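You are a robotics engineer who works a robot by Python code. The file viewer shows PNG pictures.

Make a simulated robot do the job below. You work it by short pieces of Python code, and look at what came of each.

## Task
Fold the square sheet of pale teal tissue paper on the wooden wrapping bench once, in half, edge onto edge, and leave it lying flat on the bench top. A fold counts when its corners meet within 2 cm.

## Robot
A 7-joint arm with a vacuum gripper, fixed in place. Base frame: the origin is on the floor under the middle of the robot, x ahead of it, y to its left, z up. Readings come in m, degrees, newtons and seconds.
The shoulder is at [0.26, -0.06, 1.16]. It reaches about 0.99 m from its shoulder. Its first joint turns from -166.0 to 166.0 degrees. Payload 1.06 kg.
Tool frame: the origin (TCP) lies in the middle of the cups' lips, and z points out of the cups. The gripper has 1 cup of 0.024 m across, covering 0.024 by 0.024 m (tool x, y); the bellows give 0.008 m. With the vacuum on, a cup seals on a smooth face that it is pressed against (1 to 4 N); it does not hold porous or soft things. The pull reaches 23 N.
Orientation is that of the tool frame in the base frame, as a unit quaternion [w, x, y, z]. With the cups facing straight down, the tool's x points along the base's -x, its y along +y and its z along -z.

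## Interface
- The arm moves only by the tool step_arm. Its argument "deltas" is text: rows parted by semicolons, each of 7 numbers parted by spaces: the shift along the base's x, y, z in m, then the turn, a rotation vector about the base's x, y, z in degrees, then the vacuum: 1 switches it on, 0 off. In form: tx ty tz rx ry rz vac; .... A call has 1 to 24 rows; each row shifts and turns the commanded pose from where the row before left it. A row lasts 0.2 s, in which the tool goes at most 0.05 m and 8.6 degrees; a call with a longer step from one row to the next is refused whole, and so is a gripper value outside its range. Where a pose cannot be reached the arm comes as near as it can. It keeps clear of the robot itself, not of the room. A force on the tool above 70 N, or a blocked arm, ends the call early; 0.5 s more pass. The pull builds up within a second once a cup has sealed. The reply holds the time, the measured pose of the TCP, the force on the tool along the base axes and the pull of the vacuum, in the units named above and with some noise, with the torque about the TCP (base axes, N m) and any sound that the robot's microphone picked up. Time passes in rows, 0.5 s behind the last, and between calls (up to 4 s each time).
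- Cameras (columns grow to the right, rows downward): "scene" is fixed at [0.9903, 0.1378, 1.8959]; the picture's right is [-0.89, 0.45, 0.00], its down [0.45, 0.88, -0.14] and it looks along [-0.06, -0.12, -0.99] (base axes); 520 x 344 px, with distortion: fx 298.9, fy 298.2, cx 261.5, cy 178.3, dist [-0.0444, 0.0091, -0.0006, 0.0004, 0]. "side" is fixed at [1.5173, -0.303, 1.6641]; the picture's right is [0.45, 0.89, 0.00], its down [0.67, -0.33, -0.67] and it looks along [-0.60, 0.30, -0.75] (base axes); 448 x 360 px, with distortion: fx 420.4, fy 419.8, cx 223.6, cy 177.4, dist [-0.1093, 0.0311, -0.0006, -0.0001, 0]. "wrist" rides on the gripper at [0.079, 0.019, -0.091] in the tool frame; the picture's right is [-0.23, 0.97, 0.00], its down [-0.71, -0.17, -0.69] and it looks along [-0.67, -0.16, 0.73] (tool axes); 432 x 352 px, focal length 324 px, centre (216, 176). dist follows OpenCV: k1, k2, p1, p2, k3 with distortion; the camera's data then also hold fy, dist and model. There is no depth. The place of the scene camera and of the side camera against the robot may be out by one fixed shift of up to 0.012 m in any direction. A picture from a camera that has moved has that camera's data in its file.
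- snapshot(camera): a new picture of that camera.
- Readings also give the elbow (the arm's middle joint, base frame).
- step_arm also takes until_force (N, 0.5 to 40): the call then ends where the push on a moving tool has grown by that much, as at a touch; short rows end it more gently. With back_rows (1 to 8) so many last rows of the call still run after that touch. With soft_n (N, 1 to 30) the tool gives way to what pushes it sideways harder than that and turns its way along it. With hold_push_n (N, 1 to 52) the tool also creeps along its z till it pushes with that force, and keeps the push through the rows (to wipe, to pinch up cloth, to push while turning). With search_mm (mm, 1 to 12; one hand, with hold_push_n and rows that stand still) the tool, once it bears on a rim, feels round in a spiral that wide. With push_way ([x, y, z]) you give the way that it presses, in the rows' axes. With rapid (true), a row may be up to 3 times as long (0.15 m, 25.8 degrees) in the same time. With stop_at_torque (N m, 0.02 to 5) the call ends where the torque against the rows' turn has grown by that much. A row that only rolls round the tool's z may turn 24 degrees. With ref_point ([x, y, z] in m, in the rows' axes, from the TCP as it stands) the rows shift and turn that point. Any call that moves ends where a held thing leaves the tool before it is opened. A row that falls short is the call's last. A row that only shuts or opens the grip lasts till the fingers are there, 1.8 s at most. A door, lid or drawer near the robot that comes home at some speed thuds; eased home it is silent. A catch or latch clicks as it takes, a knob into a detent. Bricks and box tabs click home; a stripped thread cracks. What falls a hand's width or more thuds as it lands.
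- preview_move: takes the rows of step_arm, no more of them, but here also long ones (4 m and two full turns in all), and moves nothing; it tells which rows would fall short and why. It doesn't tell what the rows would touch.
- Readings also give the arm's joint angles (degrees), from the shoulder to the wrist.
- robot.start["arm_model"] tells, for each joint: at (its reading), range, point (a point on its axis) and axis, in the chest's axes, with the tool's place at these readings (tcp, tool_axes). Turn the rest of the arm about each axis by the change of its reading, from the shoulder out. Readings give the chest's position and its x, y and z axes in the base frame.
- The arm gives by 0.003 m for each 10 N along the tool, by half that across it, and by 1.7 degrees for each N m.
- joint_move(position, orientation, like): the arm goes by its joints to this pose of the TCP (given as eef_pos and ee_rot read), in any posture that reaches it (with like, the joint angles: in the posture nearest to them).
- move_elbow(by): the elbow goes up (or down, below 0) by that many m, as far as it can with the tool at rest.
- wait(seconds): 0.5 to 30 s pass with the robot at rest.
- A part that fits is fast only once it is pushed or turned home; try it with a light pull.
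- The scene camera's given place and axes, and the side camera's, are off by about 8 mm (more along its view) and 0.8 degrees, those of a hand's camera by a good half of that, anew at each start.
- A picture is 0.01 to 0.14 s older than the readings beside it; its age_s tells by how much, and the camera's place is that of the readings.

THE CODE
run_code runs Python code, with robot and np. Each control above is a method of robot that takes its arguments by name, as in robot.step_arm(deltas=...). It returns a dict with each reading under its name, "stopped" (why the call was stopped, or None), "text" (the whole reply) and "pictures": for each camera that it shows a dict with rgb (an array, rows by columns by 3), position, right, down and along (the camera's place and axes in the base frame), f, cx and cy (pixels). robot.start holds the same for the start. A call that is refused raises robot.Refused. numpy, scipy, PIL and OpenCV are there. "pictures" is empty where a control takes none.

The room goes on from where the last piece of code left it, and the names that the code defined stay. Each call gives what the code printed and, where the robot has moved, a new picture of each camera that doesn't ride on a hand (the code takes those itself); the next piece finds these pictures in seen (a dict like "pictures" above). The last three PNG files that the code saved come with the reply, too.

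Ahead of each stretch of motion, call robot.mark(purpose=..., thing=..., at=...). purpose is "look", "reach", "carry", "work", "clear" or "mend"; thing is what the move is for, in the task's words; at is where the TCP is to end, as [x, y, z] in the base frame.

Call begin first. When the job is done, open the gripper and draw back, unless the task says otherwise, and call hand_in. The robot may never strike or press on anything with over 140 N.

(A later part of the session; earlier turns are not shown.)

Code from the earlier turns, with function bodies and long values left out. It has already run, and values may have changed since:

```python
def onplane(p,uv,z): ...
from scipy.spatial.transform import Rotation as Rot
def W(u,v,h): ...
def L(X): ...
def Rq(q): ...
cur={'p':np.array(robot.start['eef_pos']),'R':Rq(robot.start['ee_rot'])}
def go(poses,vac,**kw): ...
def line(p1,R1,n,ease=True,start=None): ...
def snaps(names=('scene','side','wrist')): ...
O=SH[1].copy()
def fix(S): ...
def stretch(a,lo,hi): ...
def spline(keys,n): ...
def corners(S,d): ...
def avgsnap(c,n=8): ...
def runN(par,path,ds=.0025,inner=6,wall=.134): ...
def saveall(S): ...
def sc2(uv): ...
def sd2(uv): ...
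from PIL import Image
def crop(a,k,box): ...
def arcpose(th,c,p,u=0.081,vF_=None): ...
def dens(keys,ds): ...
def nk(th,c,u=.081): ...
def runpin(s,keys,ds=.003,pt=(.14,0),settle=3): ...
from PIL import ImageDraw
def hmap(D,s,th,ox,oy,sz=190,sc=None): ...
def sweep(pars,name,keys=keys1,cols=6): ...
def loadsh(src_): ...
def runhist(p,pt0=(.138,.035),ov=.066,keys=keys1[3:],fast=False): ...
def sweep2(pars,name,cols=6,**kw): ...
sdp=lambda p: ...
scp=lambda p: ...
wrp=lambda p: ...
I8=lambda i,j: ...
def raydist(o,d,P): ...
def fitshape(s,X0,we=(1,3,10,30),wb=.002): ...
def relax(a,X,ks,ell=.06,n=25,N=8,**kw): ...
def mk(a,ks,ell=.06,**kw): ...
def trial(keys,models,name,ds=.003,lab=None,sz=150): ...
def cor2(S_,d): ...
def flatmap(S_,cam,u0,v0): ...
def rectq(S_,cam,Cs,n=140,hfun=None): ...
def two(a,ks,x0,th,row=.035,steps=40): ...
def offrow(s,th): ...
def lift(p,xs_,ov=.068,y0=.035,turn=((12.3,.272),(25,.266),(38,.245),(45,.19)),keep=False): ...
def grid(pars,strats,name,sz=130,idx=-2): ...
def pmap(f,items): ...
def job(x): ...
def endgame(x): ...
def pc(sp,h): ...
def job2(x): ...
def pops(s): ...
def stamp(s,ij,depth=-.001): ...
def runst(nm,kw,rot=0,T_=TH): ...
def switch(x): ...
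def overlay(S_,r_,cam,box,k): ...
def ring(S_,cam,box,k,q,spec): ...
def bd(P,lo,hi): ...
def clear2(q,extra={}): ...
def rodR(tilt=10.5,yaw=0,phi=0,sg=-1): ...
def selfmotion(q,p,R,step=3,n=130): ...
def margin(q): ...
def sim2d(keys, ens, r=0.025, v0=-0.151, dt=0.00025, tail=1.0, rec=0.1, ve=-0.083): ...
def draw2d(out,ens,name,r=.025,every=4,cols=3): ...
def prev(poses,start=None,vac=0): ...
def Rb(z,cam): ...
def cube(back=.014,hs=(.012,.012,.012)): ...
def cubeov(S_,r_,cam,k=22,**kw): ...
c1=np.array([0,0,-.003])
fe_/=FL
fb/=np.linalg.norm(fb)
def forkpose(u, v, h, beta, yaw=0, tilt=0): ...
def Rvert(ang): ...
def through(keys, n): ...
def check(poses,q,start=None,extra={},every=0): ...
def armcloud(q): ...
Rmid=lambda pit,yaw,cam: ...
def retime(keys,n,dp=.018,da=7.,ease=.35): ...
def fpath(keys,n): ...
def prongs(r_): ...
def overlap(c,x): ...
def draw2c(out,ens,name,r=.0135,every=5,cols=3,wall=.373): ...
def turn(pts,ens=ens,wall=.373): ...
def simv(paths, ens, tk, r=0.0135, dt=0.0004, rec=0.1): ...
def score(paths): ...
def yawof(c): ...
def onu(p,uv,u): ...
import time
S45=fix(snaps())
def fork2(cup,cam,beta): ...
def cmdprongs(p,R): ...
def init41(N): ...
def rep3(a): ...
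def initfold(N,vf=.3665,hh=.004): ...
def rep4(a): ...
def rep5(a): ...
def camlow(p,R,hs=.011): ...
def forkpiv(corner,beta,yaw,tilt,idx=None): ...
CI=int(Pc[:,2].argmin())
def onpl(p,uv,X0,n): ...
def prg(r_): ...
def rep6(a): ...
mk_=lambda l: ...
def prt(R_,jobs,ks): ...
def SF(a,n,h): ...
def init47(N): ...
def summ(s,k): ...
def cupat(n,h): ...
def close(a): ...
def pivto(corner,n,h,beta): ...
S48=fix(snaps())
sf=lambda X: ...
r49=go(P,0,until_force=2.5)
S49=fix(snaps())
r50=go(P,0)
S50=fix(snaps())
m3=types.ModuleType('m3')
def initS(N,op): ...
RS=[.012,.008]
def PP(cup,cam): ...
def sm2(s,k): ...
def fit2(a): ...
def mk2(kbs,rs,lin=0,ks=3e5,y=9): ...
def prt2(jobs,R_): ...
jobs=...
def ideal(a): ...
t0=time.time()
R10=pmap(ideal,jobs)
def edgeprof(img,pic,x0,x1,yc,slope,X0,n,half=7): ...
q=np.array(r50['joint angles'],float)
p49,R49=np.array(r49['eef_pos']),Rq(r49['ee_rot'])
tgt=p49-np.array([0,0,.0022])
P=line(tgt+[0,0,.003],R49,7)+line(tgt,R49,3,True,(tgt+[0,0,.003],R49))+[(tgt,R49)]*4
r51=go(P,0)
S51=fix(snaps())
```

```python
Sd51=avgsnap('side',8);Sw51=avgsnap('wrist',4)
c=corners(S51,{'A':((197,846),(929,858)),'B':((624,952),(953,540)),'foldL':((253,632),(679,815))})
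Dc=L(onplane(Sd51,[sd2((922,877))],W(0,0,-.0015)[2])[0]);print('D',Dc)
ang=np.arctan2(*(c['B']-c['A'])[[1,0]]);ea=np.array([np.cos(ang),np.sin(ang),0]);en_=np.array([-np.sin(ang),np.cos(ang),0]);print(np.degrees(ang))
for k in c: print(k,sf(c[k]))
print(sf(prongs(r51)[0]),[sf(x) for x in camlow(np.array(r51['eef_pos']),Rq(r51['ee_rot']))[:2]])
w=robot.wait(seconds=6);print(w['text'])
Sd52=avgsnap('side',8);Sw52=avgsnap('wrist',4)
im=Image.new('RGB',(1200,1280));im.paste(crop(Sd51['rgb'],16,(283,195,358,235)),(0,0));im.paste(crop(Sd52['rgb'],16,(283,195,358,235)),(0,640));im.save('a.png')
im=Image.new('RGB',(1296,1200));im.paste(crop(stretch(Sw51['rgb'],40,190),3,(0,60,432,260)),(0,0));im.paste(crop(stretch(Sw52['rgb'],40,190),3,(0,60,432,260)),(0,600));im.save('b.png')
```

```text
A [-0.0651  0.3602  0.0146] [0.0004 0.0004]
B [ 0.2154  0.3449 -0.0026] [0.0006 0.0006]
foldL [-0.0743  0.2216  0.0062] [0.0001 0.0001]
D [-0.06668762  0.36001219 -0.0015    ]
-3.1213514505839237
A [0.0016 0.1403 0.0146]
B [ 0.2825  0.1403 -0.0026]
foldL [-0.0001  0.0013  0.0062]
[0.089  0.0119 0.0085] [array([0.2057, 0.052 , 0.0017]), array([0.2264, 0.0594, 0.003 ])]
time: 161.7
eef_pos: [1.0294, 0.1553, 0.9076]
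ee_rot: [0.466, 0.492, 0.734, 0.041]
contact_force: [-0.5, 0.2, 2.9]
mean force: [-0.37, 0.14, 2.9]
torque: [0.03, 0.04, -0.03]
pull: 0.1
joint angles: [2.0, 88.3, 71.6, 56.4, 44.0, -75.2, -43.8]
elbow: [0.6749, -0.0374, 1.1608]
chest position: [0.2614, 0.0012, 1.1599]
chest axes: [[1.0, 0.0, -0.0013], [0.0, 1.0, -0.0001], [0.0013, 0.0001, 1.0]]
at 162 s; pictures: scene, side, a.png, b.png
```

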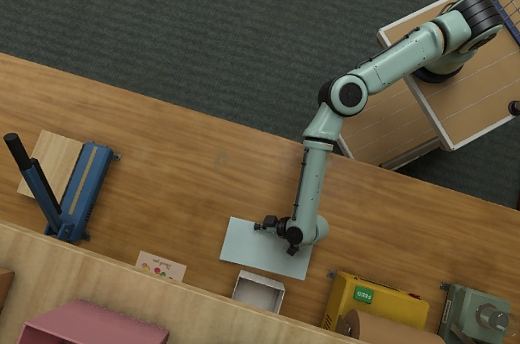

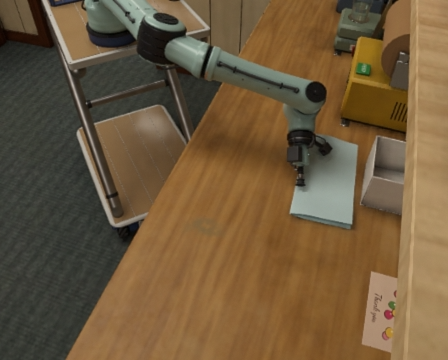

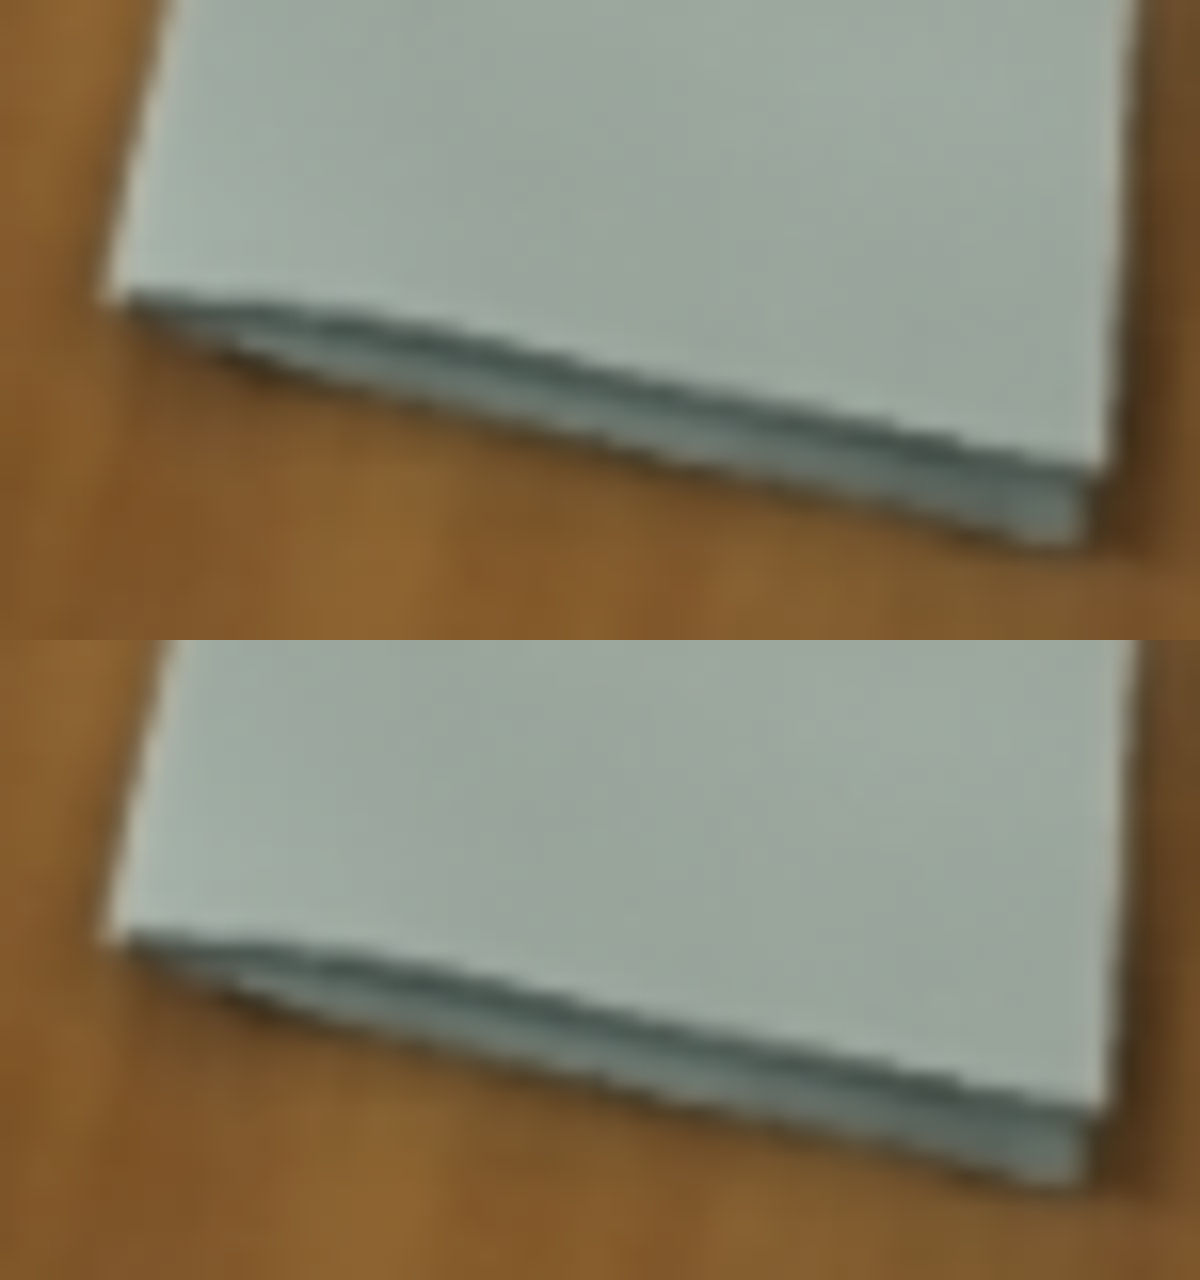

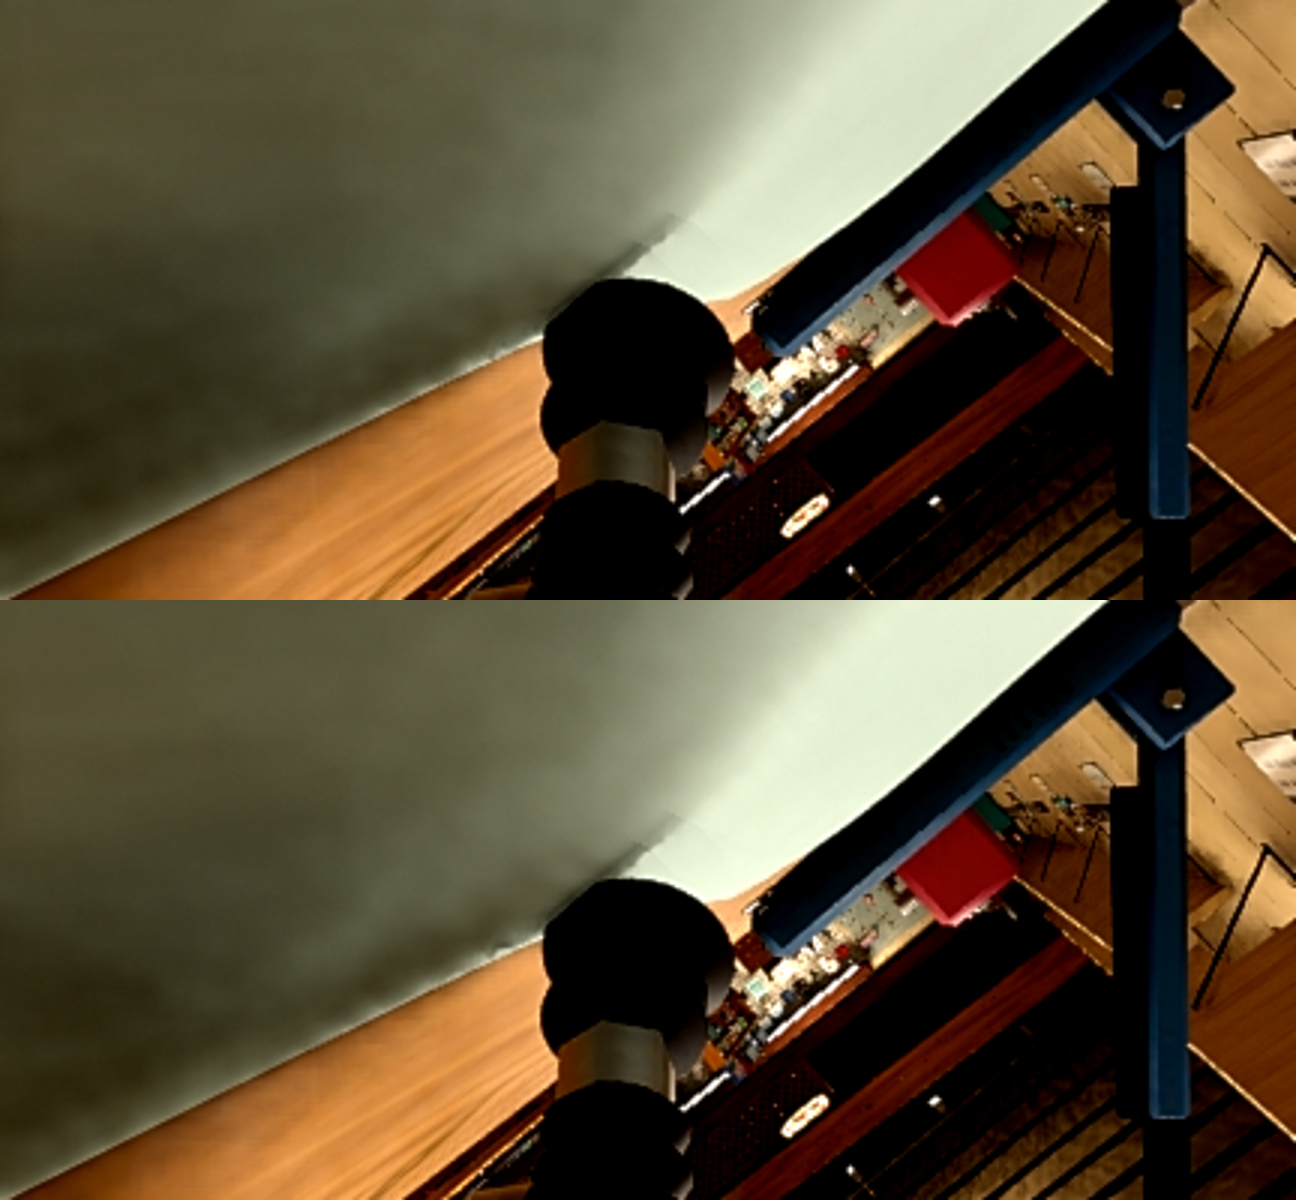

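```python
q=np.array(r51['joint angles'],float)
def rotabout(p,R,X,axis,deg):
    Q=Rot.from_rotvec(np.radians(deg)*np.array(axis)/np.linalg.norm(axis));return X+Q.apply(p-X),Q*R
p0,R0=cur['p'].copy(),cur['R'];cb=p0+R0.apply(cube(hs=(.011,)*3));hs_=np.array([L(x)[2] for x in cb]);piv=cb[hs_.argmin()];dvec=p0-piv;axz=np.cross(dvec,[0,0,1.]);print(np.sort(hs_)[:2])
dg_=-np.degrees(.0042/np.linalg.norm(dvec[:2]))
P=[rotabout(p0,R0,piv,axz,dg_*w) for w in (.15,.5,.85,1)];P=[(p+[0,0,.0007*w],R) for (p,R),w in zip(P,(.15,.5,.85,1))];P+=[P[-1]]*6
print(L(P[-1][0]),camlow(*P[-1])[:2,2]);qn=check(P,q)
robot.mark(purpose='work',thing='fold of the tissue paper',at=[float(x) for x in P[-1][0]])
r53=go(P,0)
S53=fix(snaps()); saveall(S53); print(r53['text'],camlow(np.array(r53['eef_pos']),Rq(r53['ee_rot']))[:2,2])
```

```text
[0.00244462 0.00398564]
[0.01286324 0.22755917 0.00304326] [0.00314462 0.00541833]
step 0.001 0.7 margin 29 dq 1 err 0.0000 {'bench': (-0.007, 'tool', 3), 'cart': (0.129, 'upper', 0), 'box': (0.09, 'cam', 0), 'disp': (0.112, 'wrist', 0), 'shelf': (0.117, 'fend', 0)} 
   q [  2  89  73  56  45 -74 -44] elbow [ 0.12 -0.16  0.25] wrist [0.165 0.181 0.12 ] fore-end [0.129 0.199 0.175]
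t 163.8 L [0.0133 0.2281 0.006 ] z [-0.773  0.232 -0.591] F [0.0, 0.4, 5.4] pull 0.0 stop None q [2.5, 88.6, 72.5, 56.1, 45.4, -74.4, -44.4]
time: 163.8
eef_pos: [1.0291, 0.1557, 0.9068]
ee_rot: [0.45, 0.5, 0.738, 0.045]
contact_force: [0.0, 0.4, 5.4]
mean force: [-0.51, -0.42, 4.92]
torque: [0.02, 0.05, 0.0]
pull: 0.0
joint angles: [2.5, 88.6, 72.5, 56.1, 45.4, -74.4, -44.4]
elbow: [0.6749, -0.0399, 1.1579]
joints allow a turn about the tool's z of: [240.0, -130.0]
chest position: [0.2613, 0.0011, 1.16]
chest axes: [[1.0, 0.0, -0.0012], [0.0, 1.0, 0.0], [0.0012, 0.0, 1.0]] [0.00551525 0.00767717]
at 164 s; pictures: scene, side, wrist.png, scene.png, side.png
```

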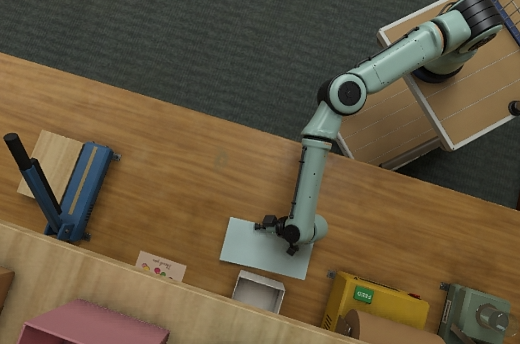

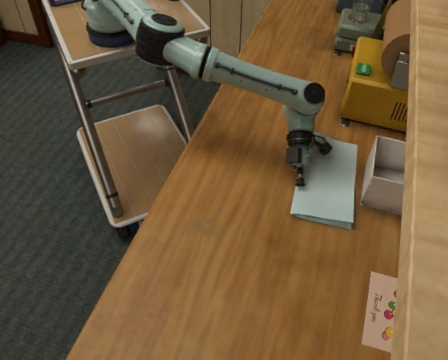

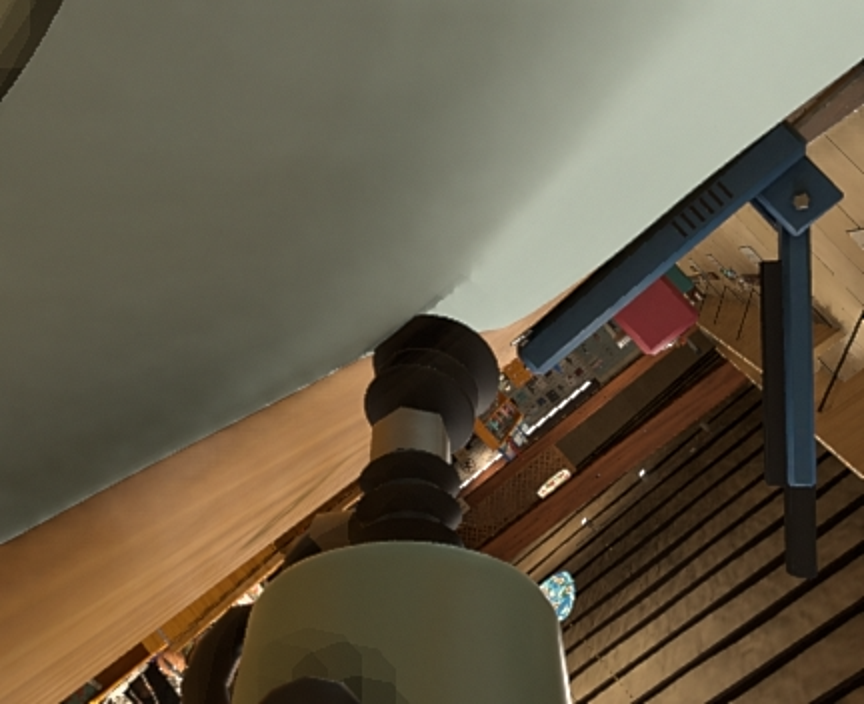

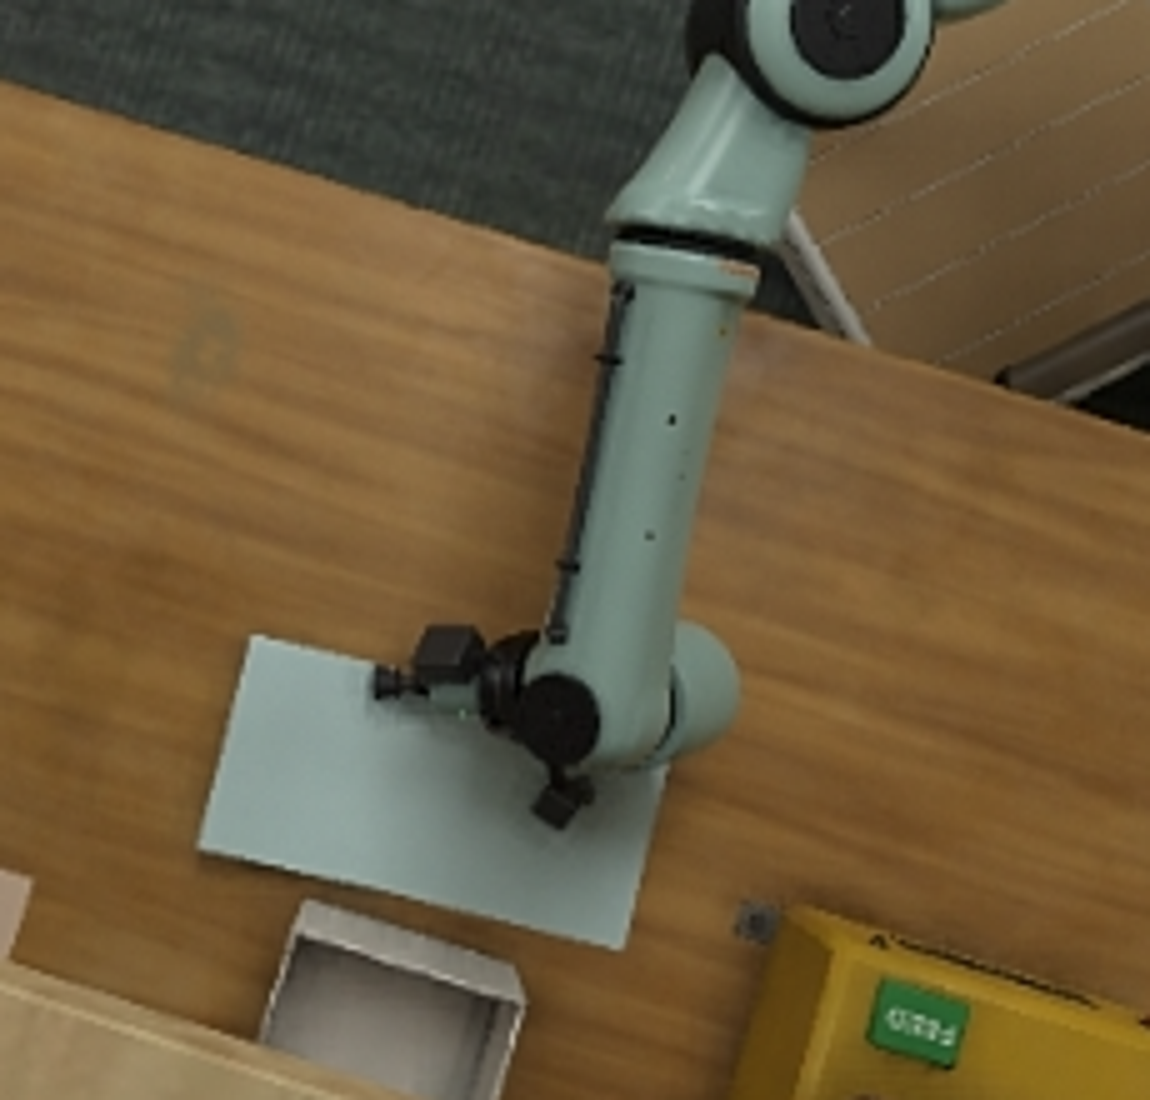

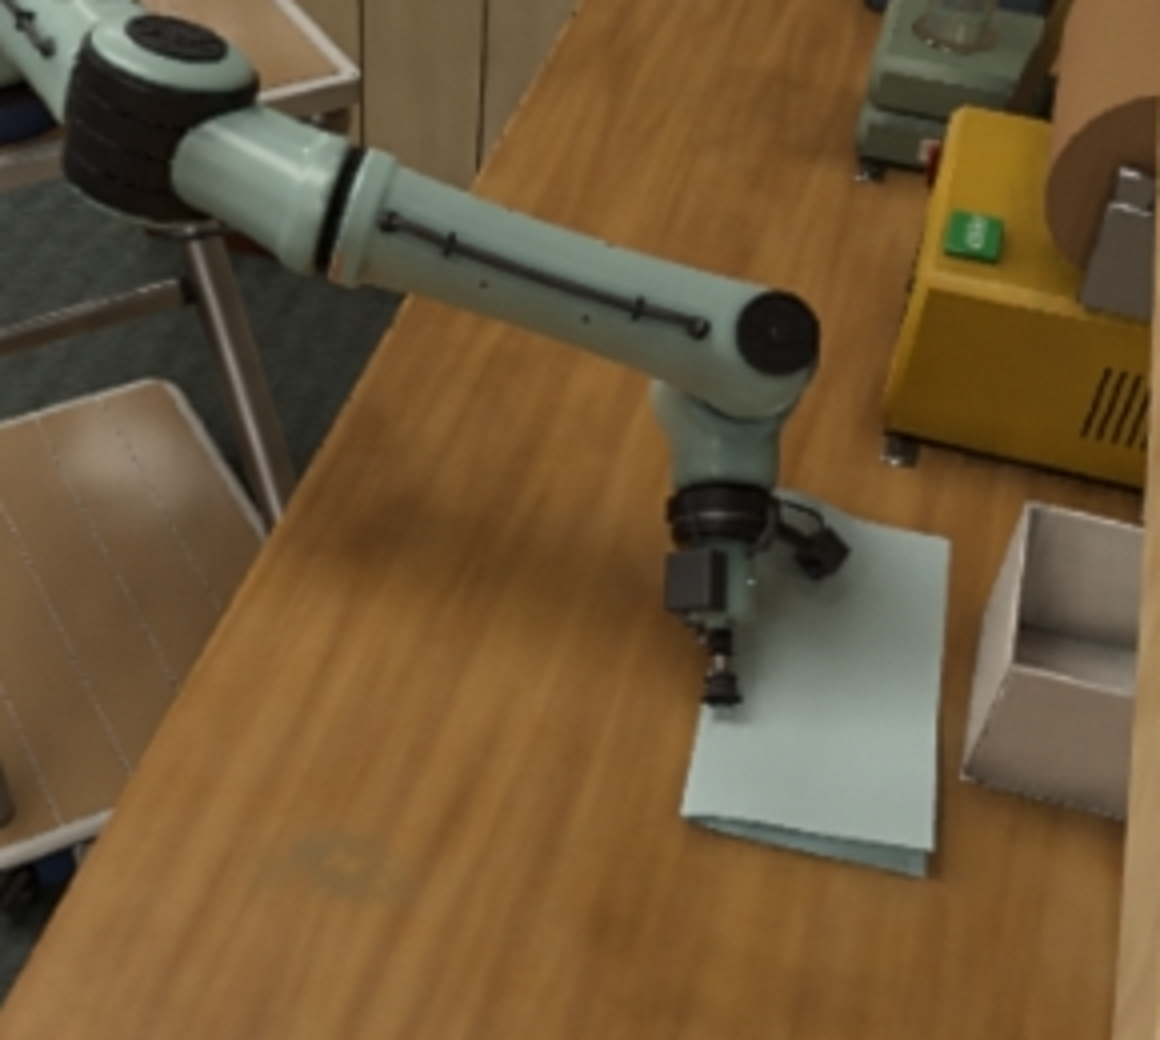

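```python
q=np.array(r53['joint angles'],float)
p0,R0=cur['p'].copy(),cur['R'];cb=p0+R0.apply(cube(hs=(.011,)*3));hs_=np.array([L(x)[2] for x in cb]);piv=cb[hs_.argmin()];dvec=p0-piv;axz=np.cross(dvec,[0,0,1.])
dg_=np.degrees(.0115/np.linalg.norm(dvec[:2]));ws=(.08,.28,.55,.8,.95,1)
P=[rotabout(p0,R0,piv,axz,dg_*w) for w in ws];P=[(p+[0,0,.0008*w],R) for (p,R),w in zip(P,ws)]
print(L(P[-1][0]),camlow(*P[-1])[:2,2]);qn=check(P,q)
robot.mark(purpose='work',thing='fold of the tissue paper',at=[float(x) for x in P[-1][0]])
r54=go(P,0)
S54=fix(snaps()); saveall(S54); print(camlow(np.array(r54['eef_pos']),Rq(r54['ee_rot']))[:2,2])
```

```text
[0.01336157 0.22769541 0.01532764] [0.00394462 0.00420961]
step 0.003 1.4 margin 29 dq 1 err 0.0000 {'bench': (-0.006, 'tool', 0), 'cart': (0.129, 'upper', 0), 'box': (0.089, 'cam', 5), 'disp': (0.107, 'wrist', 4), 'shelf': (0.113, 'fend', 4)} 
   q [  1  88  70  56  43 -76 -44] elbow [ 0.13 -0.15  0.26] wrist [0.176 0.184 0.12 ] fore-end [0.144 0.204 0.177]
t 165.2 L [0.0126 0.2284 0.0157] z [-0.819  0.223 -0.528] F [0.3, -0.2, -0.8] pull 0.0 stop None q [1.1, 87.4, 70.2, 56.6, 43.1, -76.6, -43.6]
[0.00436386 0.00462915]
at 165 s; pictures: scene, side, wrist.png, scene.png, side.png
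```

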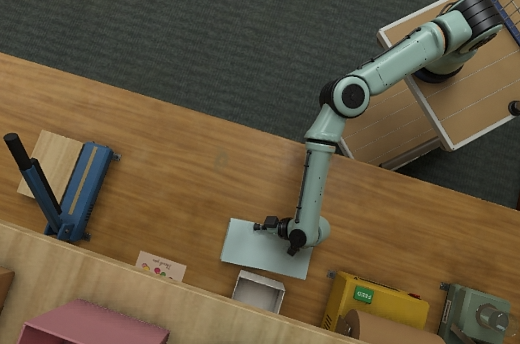

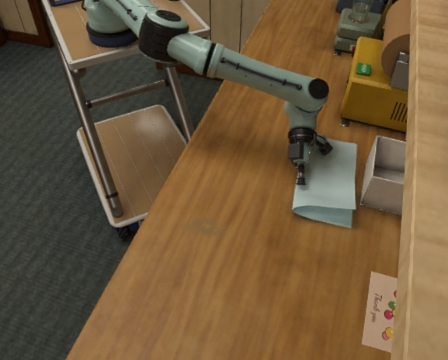

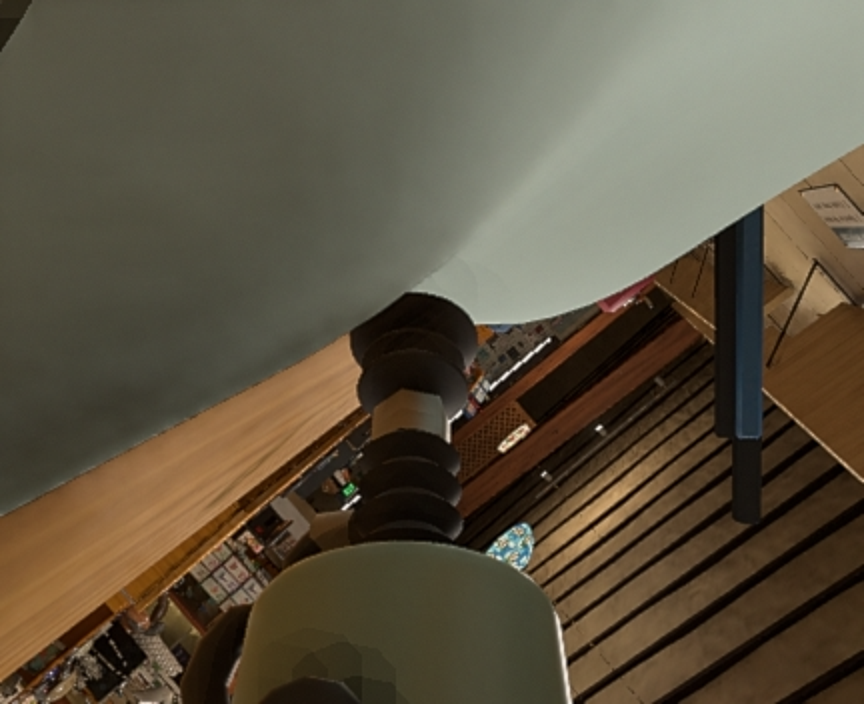

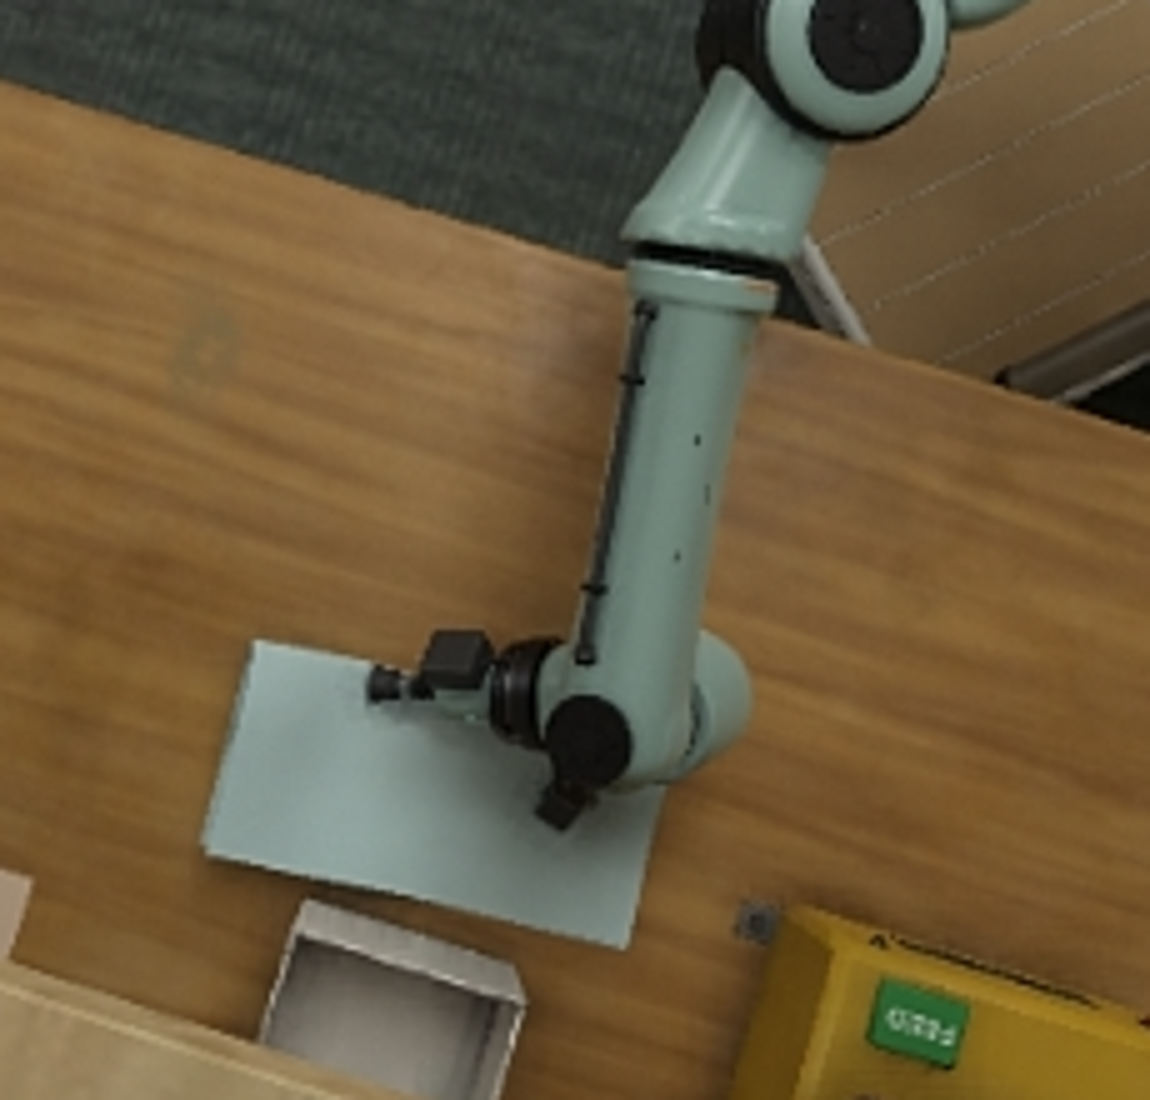

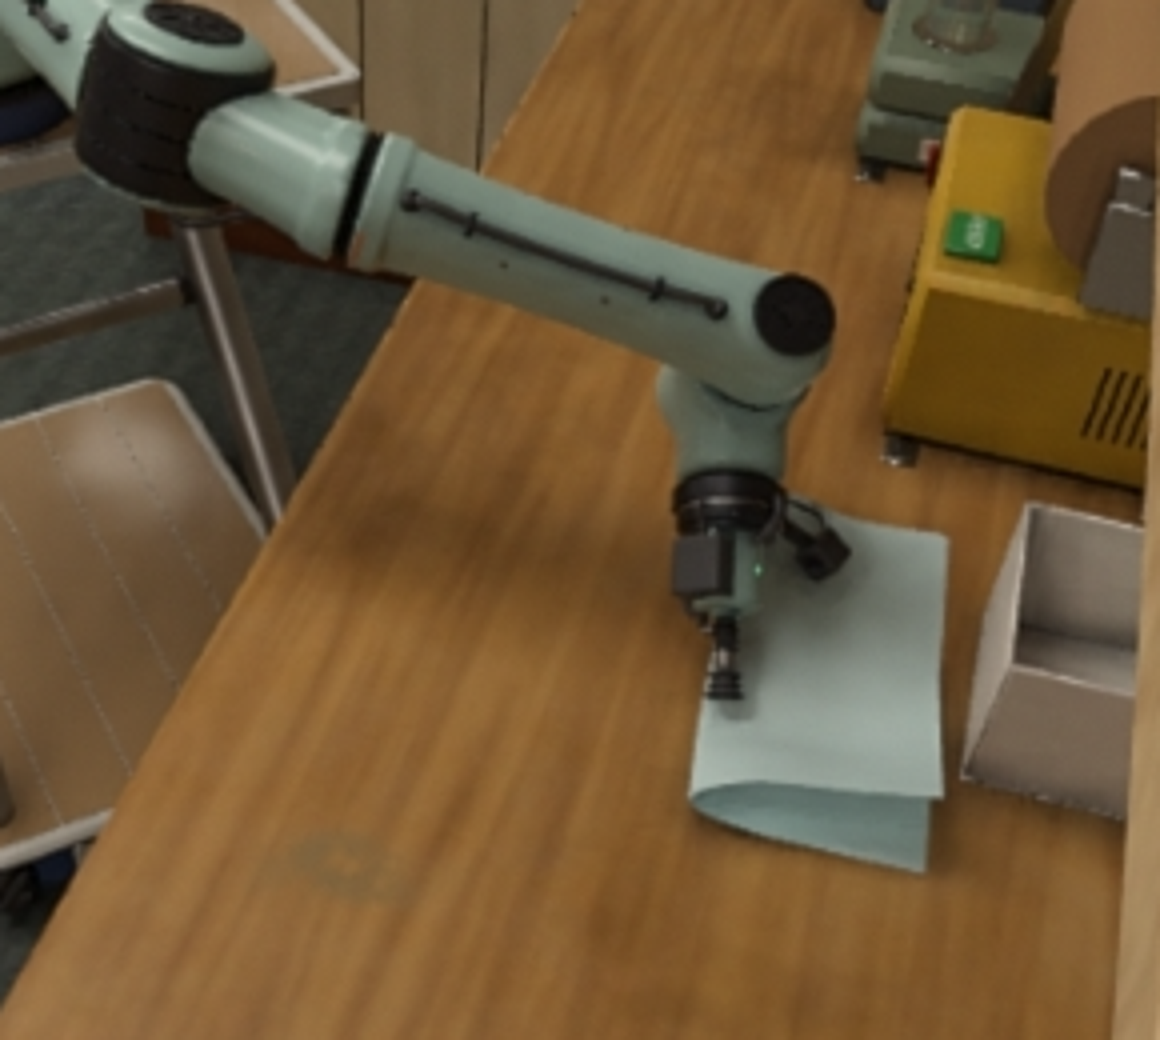

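```python
import re
names=sorted([k for k,v in globals().items() if re.fullmatch(r'S\d+[a-z]?',k) and isinstance(v,dict) and 'side' in v],key=lambda k:int(re.sub(r'\D','',k)));print(names)
def sheet_(ns,fn):
    im=Image.new('RGB',(6*280,((len(ns)+5)//6)*280));D=ImageDraw.Draw(im)
    for i,k in enumerate(ns):
        im.paste(Image.fromarray(np.asarray(globals()[k]['side']['rgb']).astype(np.uint8)).crop((150,40,390,280)).resize((280,280),Image.BICUBIC),((i%6)*280,(i//6)*280));D.text(((i%6)*280+4,(i//6)*280+4),k,fill='yellow')
    im.save(fn)
sheet_(names[:24],'a.png');sheet_(names[24:48],'b.png')
```

```text
['S1', 'S2', 'S3', 'S4', 'S5', 'S6', 'S7', 'S8', 'S9', 'S10', 'S11', 'S12', 'S13', 'S14', 'S15', 'S16', 'S17', 'S18', 'S19', 'S20', 'S21', 'S22', 'S23', 'S24', 'S25', 'S26', 'S27', 'S28', 'S30', 'S31', 'S32', 'S33', 'S34', 'S36', 'S38', 'S39', 'S40', 'S41', 'S42', 'S43', 'S44', 'S45', 'S46', 'S47', 'S48', 'S49', 'S50', 'S51', 'S53', 'S54']
at 165 s; pictures: a.png, b.png
```

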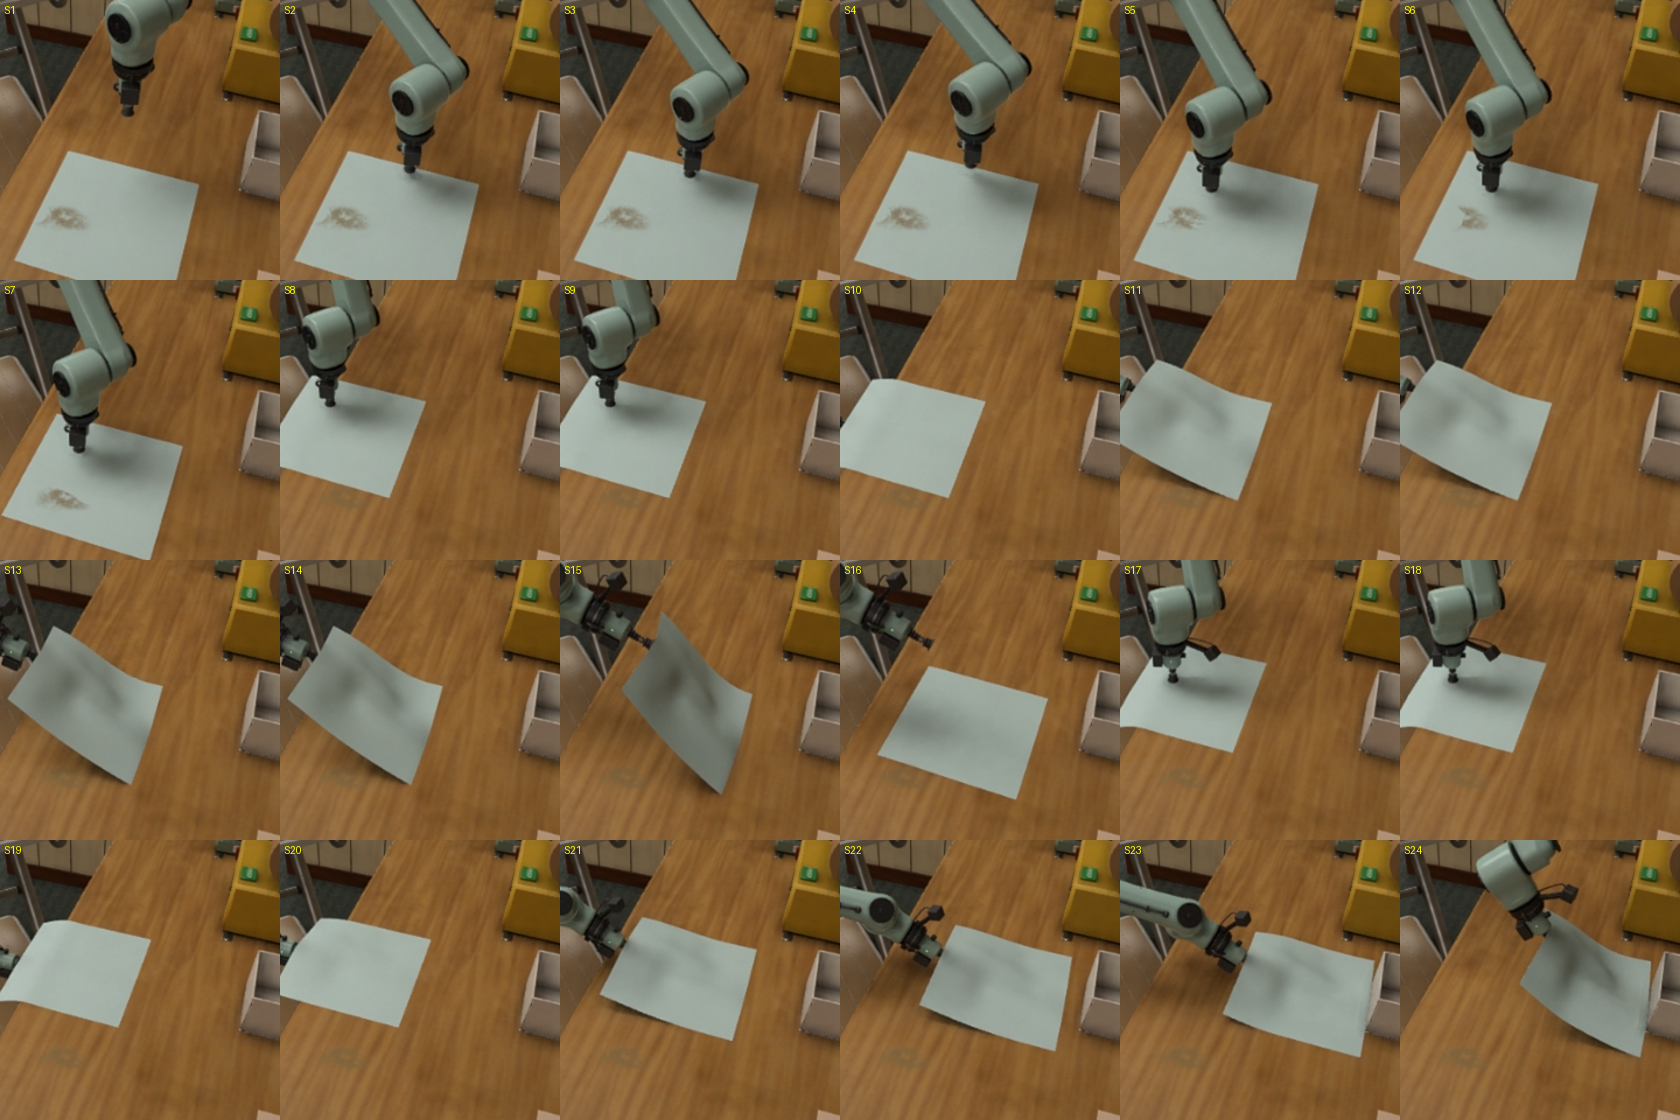

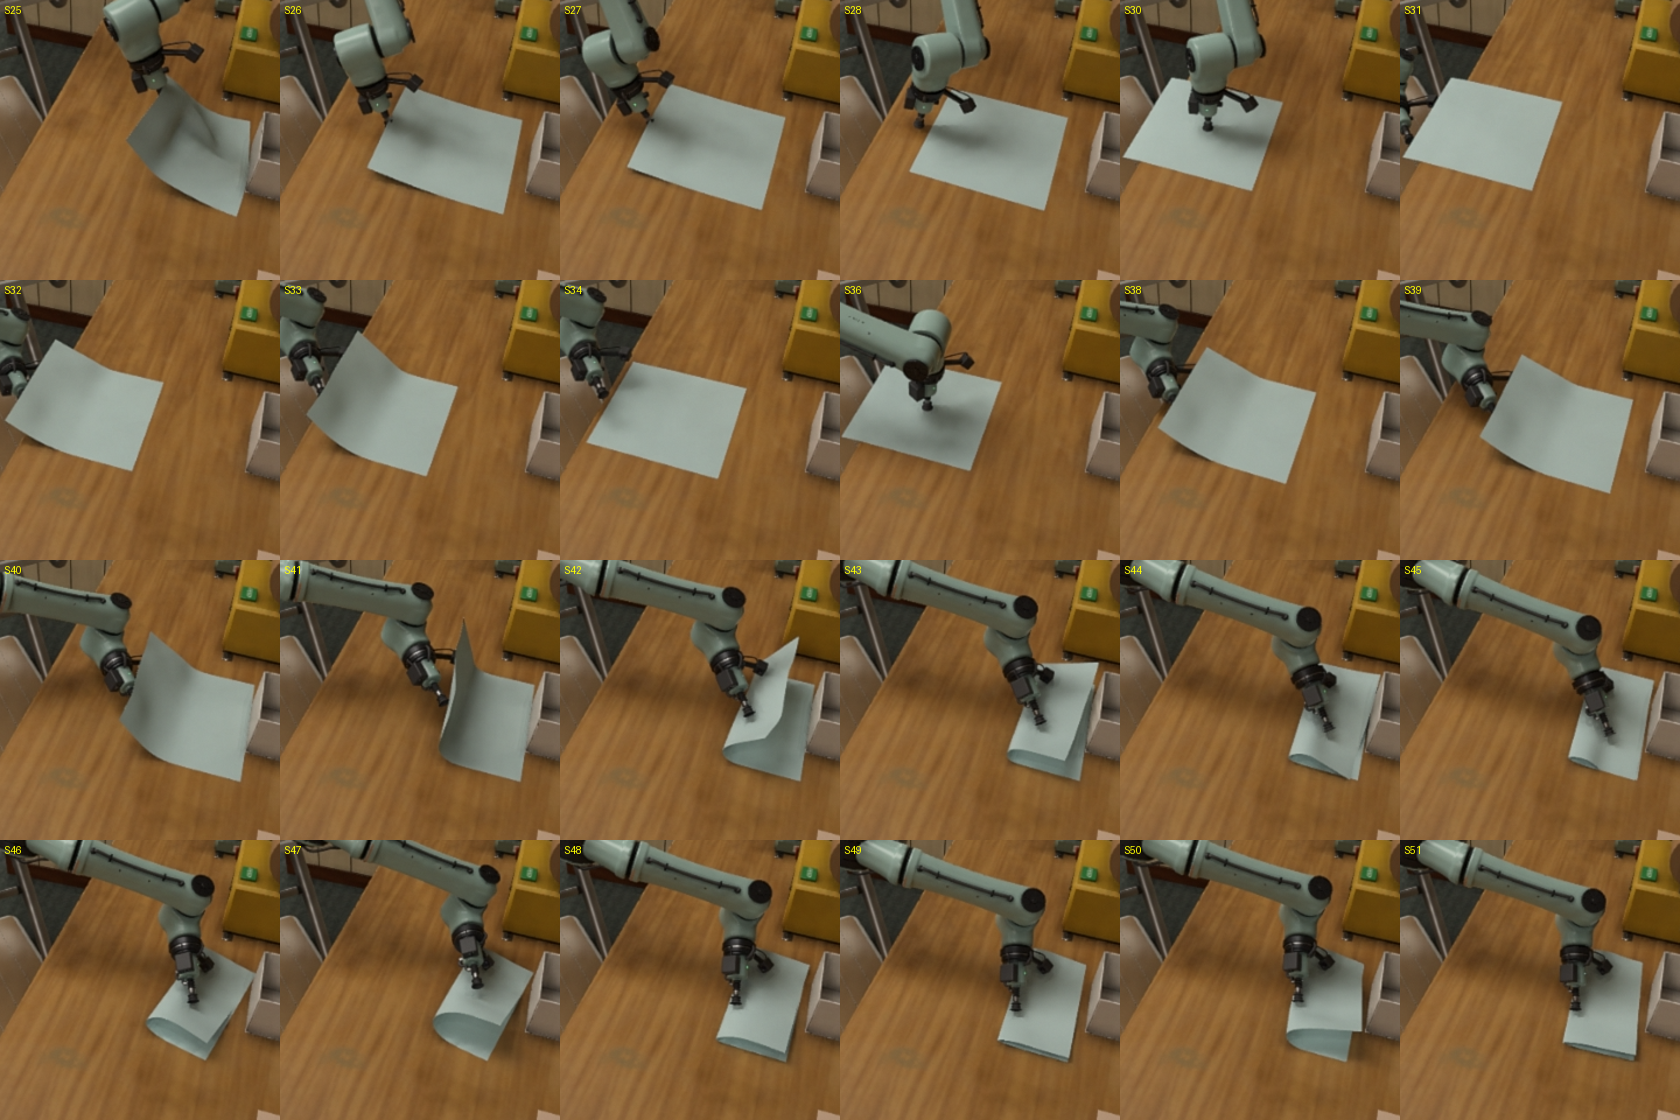

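```python
def chain(x0,kbs,mu=.5,T=3.,N=8,half=False,damp=12,lin=1):
    d=.28/N;E=len(kbs);kb=np.array(kbs)[:,None]*(N/8)**2;x=np.tile(x0,(E,1)).astype(complex);v=0*x;g=9.81;dt=3e-4;e=np.diff(x);thp=np.angle(e[:,1:]/e[:,:-1]);m=np.ones(N+1);xb=np.zeros(x.shape)
    if half: m[[0,-1]]=.5
    for i in range(int(T/dt)):
        e=np.diff(x);l=abs(e);t=e/l;de=np.diff(v);F=-1j*g*m-damp*v;fs=(5e5*(l-d)+200*(de/t).real)*t
        th=np.angle(t[:,1:]/t[:,:-1]);th=thp+(th-thp+np.pi)%(2*np.pi)-np.pi;thp=th;M=kb*g*(lin*th+(1-lin)*np.sin(th))+.02*np.diff((de/t).imag/l);Ms=np.zeros((E,N));Ms[:,:-1]+=M;Ms[:,1:]-=M;fs=fs-Ms/l*1j*t
        F[:,:-1]+=fs;F[:,1:]-=fs;Nb=np.maximum(-2e5*x.imag-300*v.imag,0)*(x.imag<0);xb+=v.real*dt;ft=1e5*xb+200*v.real;sl=np.minimum(1,mu*Nb/(abs(ft)+1e-9));F+=1j*Nb-ft*sl;xb*=sl
        v=v+F*dt;x=x+v*dt
    return x
def loop0(shift,N=8):
    ph=np.radians([-35,-25,5,55,125,175,180,180]) if shift==0 else np.radians([-30,-25,-5,30,85,145,178,180])
    x=np.r_[0,np.cumsum(-.035*np.exp(1j*ph))];x=x-x[-1]+.14;return x.real+1j*np.maximum(x.imag,0)
kbs=[.08,.12,.15,.18,.21,.24,.27,.3,.35]
for sh in (0,1):
  print('start',np.round(loop0(sh),3))
  for mu in (.3,1.):
    x=chain(loop0(sh),kbs,mu)
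    print(sh,mu,' | '.join('%.2f: dn %.3f hA %.3f H %.3f'%(k,(z[0]-z[-1]).real,z[0].imag,z.imag.max()) for k,z in zip(kbs,x)))
```

```text
start [0.13 +0.029j 0.102+0.049j 0.07 +0.063j 0.035+0.06j  0.015+0.032j 0.035+0.003j 0.07 +0.j    0.105+0.j    0.14 +0.j   ]
0 0.3 0.08: dn -0.010 hA -0.000 H 0.039 | 0.12: dn -0.013 hA -0.000 H 0.047 | 0.15: dn -0.016 hA -0.000 H 0.050 | 0.18: dn -0.012 hA -0.000 H 0.051 | 0.21: dn -0.280 hA -0.000 H -0.000 | 0.24: dn -0.280 hA -0.000 H -0.000 | 0.27: dn -0.280 hA -0.000 H -0.000 | 0.30: dn -0.280 hA -0.000 H -0.000 | 0.35: dn -0.280 hA -0.000 H -0.000
0 1.0 0.08: dn -0.011 hA -0.000 H 0.039 | 0.12: dn -0.014 hA -0.000 H 0.047 | 0.15: dn -0.017 hA -0.000 H 0.050 | 0.18: dn -0.016 hA -0.000 H 0.051 | 0.21: dn -0.280 hA -0.000 H -0.000 | 0.24: dn -0.280 hA -0.000 H -0.000 | 0.27: dn -0.280 hA -0.000 H -0.000 | 0.30: dn -0.280 hA -0.000 H -0.000 | 0.35: dn -0.280 hA -0.000 H -0.000
start [0.172+0.038j 0.141+0.056j 0.11 +0.071j 0.075+0.074j 0.044+0.056j 0.041+0.021j 0.07 +0.001j 0.105+0.j    0.14 +0.j   ]
1 0.3 0.08: dn 0.030 hA -0.000 H 0.035 | 0.12: dn 0.026 hA -0.000 H 0.044 | 0.15: dn 0.025 hA -0.000 H 0.051 | 0.18: dn 0.023 hA -0.000 H 0.055 | 0.21: dn 0.020 hA -0.000 H 0.058 | 0.24: dn 0.030 hA -0.000 H 0.059 | 0.27: dn 0.035 hA -0.000 H 0.060 | 0.30: dn -0.280 hA -0.000 H -0.000 | 0.35: dn -0.280 hA -0.000 H -0.000
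1 1.0 0.08: dn 0.029 hA -0.000 H 0.035 | 0.12: dn 0.027 hA -0.000 H 0.044 | 0.15: dn 0.025 hA -0.000 H 0.051 | 0.18: dn 0.023 hA -0.000 H 0.055 | 0.21: dn 0.020 hA -0.000 H 0.058 | 0.24: dn 0.018 hA -0.000 H 0.060 | 0.27: dn 0.028 hA -0.000 H 0.061 | 0.30: dn -0.280 hA -0.000 H -0.000 | 0.35: dn -0.280 hA -0.000 H -0.000
at 165 s; pictures: none, as the robot has not moved
```

```python
c=corners(S54,{'A':((205,855),(945,797)),'B':((628,949),(949,536)),'D':((201,842),(924,872)),'foldL':((255,640),(689,798))})
Dc=c['D'].copy();ang=np.arctan2(*(c['B']-c['D'])[[1,0]]);ea=np.array([np.cos(ang),np.sin(ang),0]);en_=np.array([-np.sin(ang),np.cos(ang),0]);print(np.degrees(ang))
for k in c: print(k,sf(c[k]))
print(sf(prongs(r54)[0]),[sf(x) for x in camlow(np.array(r54['eef_pos']),Rq(r54['ee_rot']))[:2]])
def forkpar(R):
    e=L(R.apply(fe_)+O)-L(O);b=L(R.apply(fb)+O)-L(O);y=np.arctan2(e[1],e[0]);t=np.arcsin(e[2]);o=np.array([np.sin(y),-np.cos(y),0]);up=np.array([-np.cos(y)*np.sin(t),-np.sin(y)*np.sin(t),np.cos(t)]);return np.degrees([np.arctan2(b@up,b@o),y,t])
k0=forkpar(cur['R']);cor4=L(cur['p']+cur['R'].apply(cube(hs=(.011,)*3)[CI]));print(k0,cor4,sf(cor4))
q=np.array(r54['joint angles'],float);cc=sf(cmdprongs(cur['p'],cur['R'])[0])
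c5=cor4+[0,0,.0008]
keys=[(0,*cor4,*k0),(.3,*pivto(cor4,cc[1],cc[2]+.006,k0[0])),(1.0,*pivto(cor4,cc[1]+.004,.062,k0[0]+2)),(1.5,*pivto(cor4,.035,.082,k0[0]+6)),(2.2,*pivto(cor4,.085,.084,k0[0]+12)),(2.7,*pivto(cor4,.106,.074,63)),(3.4,*pivto(cor4,.111,.04,65)),(4.1,*pivto(c5,.112,.0185,65)),(4.4,*pivto(c5,.112,.0165,65))]
P=[forkpiv(k[:3],*k[3:]) for k in spline(keys,22)];qn=check(P,q)
for p,R in P[1::2]: print(sf(L(p+R.apply(c1))),camlow(p,R)[:2,2].round(4),forkpar(R).round(0),L(p).round(3))
print(prev(P)['text'])
```

```text
A [-0.0549  0.3571  0.0559] [0. 0.]
B [ 0.2171  0.342  -0.0014] [0.0004 0.0004]
D [-0.0647  0.3601  0.0007] [0.0002 0.0002]
foldL [-0.0703  0.2252  0.0184] [0.0004 0.0004]
-3.6792593687210955
A [0.01   0.1376 0.0559]
B [ 0.2824  0.14   -0.0014]
D [0.     0.14   0.0007]
foldL [0.003  0.005  0.0184]
[0.0881 0.0131 0.0173] [array([0.2041, 0.054 , 0.0044]), array([0.2247, 0.0616, 0.0046])]
[49.0685362  15.8930452   1.79581872] [0.15513221 0.26704382 0.00420961] [0.2253 0.0612 0.0042]
step 0.017 6.9 margin 28 dq 7 err 0.0000 {'bench': (0.005, 'cam', 0), 'cart': (0.125, 'upper', 21), 'box': (0.034, 'tool', 18), 'disp': (0.057, 'fend', 6), 'shelf': (0.083, 'fend', 15)} 
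   q [ -4  90  72  35  61 -45 -99] elbow [ 0.16 -0.13  0.24] wrist [0.132 0.222 0.14 ] fore-end [0.082 0.225 0.186]
[0.0901 0.0126 0.0266] [0.0042 0.0054] [49. 16. -2.] [0.014 0.228 0.025]
[0.0956 0.0147 0.0507] [0.0042 0.0091] [ 50.  16. -12.] [0.02  0.229 0.05 ]
[0.103  0.0216 0.0722] [0.0042 0.0125] [ 52.  15. -21.] [0.028 0.236 0.071]
[0.1045 0.0403 0.0826] [0.0042 0.0142] [ 56.   7. -26.] [0.03  0.255 0.082]
[0.104  0.0718 0.0839] [0.0042 0.0141] [ 60.  -7. -26.] [0.032 0.287 0.083]
[0.1071 0.0956 0.0818] [0.0042 0.0135] [ 62. -18. -26.] [0.037 0.311 0.081]
[0.1041 0.1067 0.0706] [0.0042 0.0124] [ 63. -22. -21.] [0.035 0.322 0.07 ]
[0.096  0.11   0.0496] [0.0042 0.0091] [ 65. -23. -12.] [0.027 0.326 0.048]
[0.0917 0.1115 0.0322] [0.0044 0.0066] [ 65. -23.  -4.] [0.023 0.327 0.031]
[0.0898 0.112  0.02  ] [0.005  0.0052] [ 65. -22.   1.] [0.021 0.328 0.018]
[0.0895 0.112  0.0165] [0.0047 0.005 ] [ 65. -22.   2.] [0.021 0.328 0.015]
every row is in reach
at 165 s; pictures: scene, side
```

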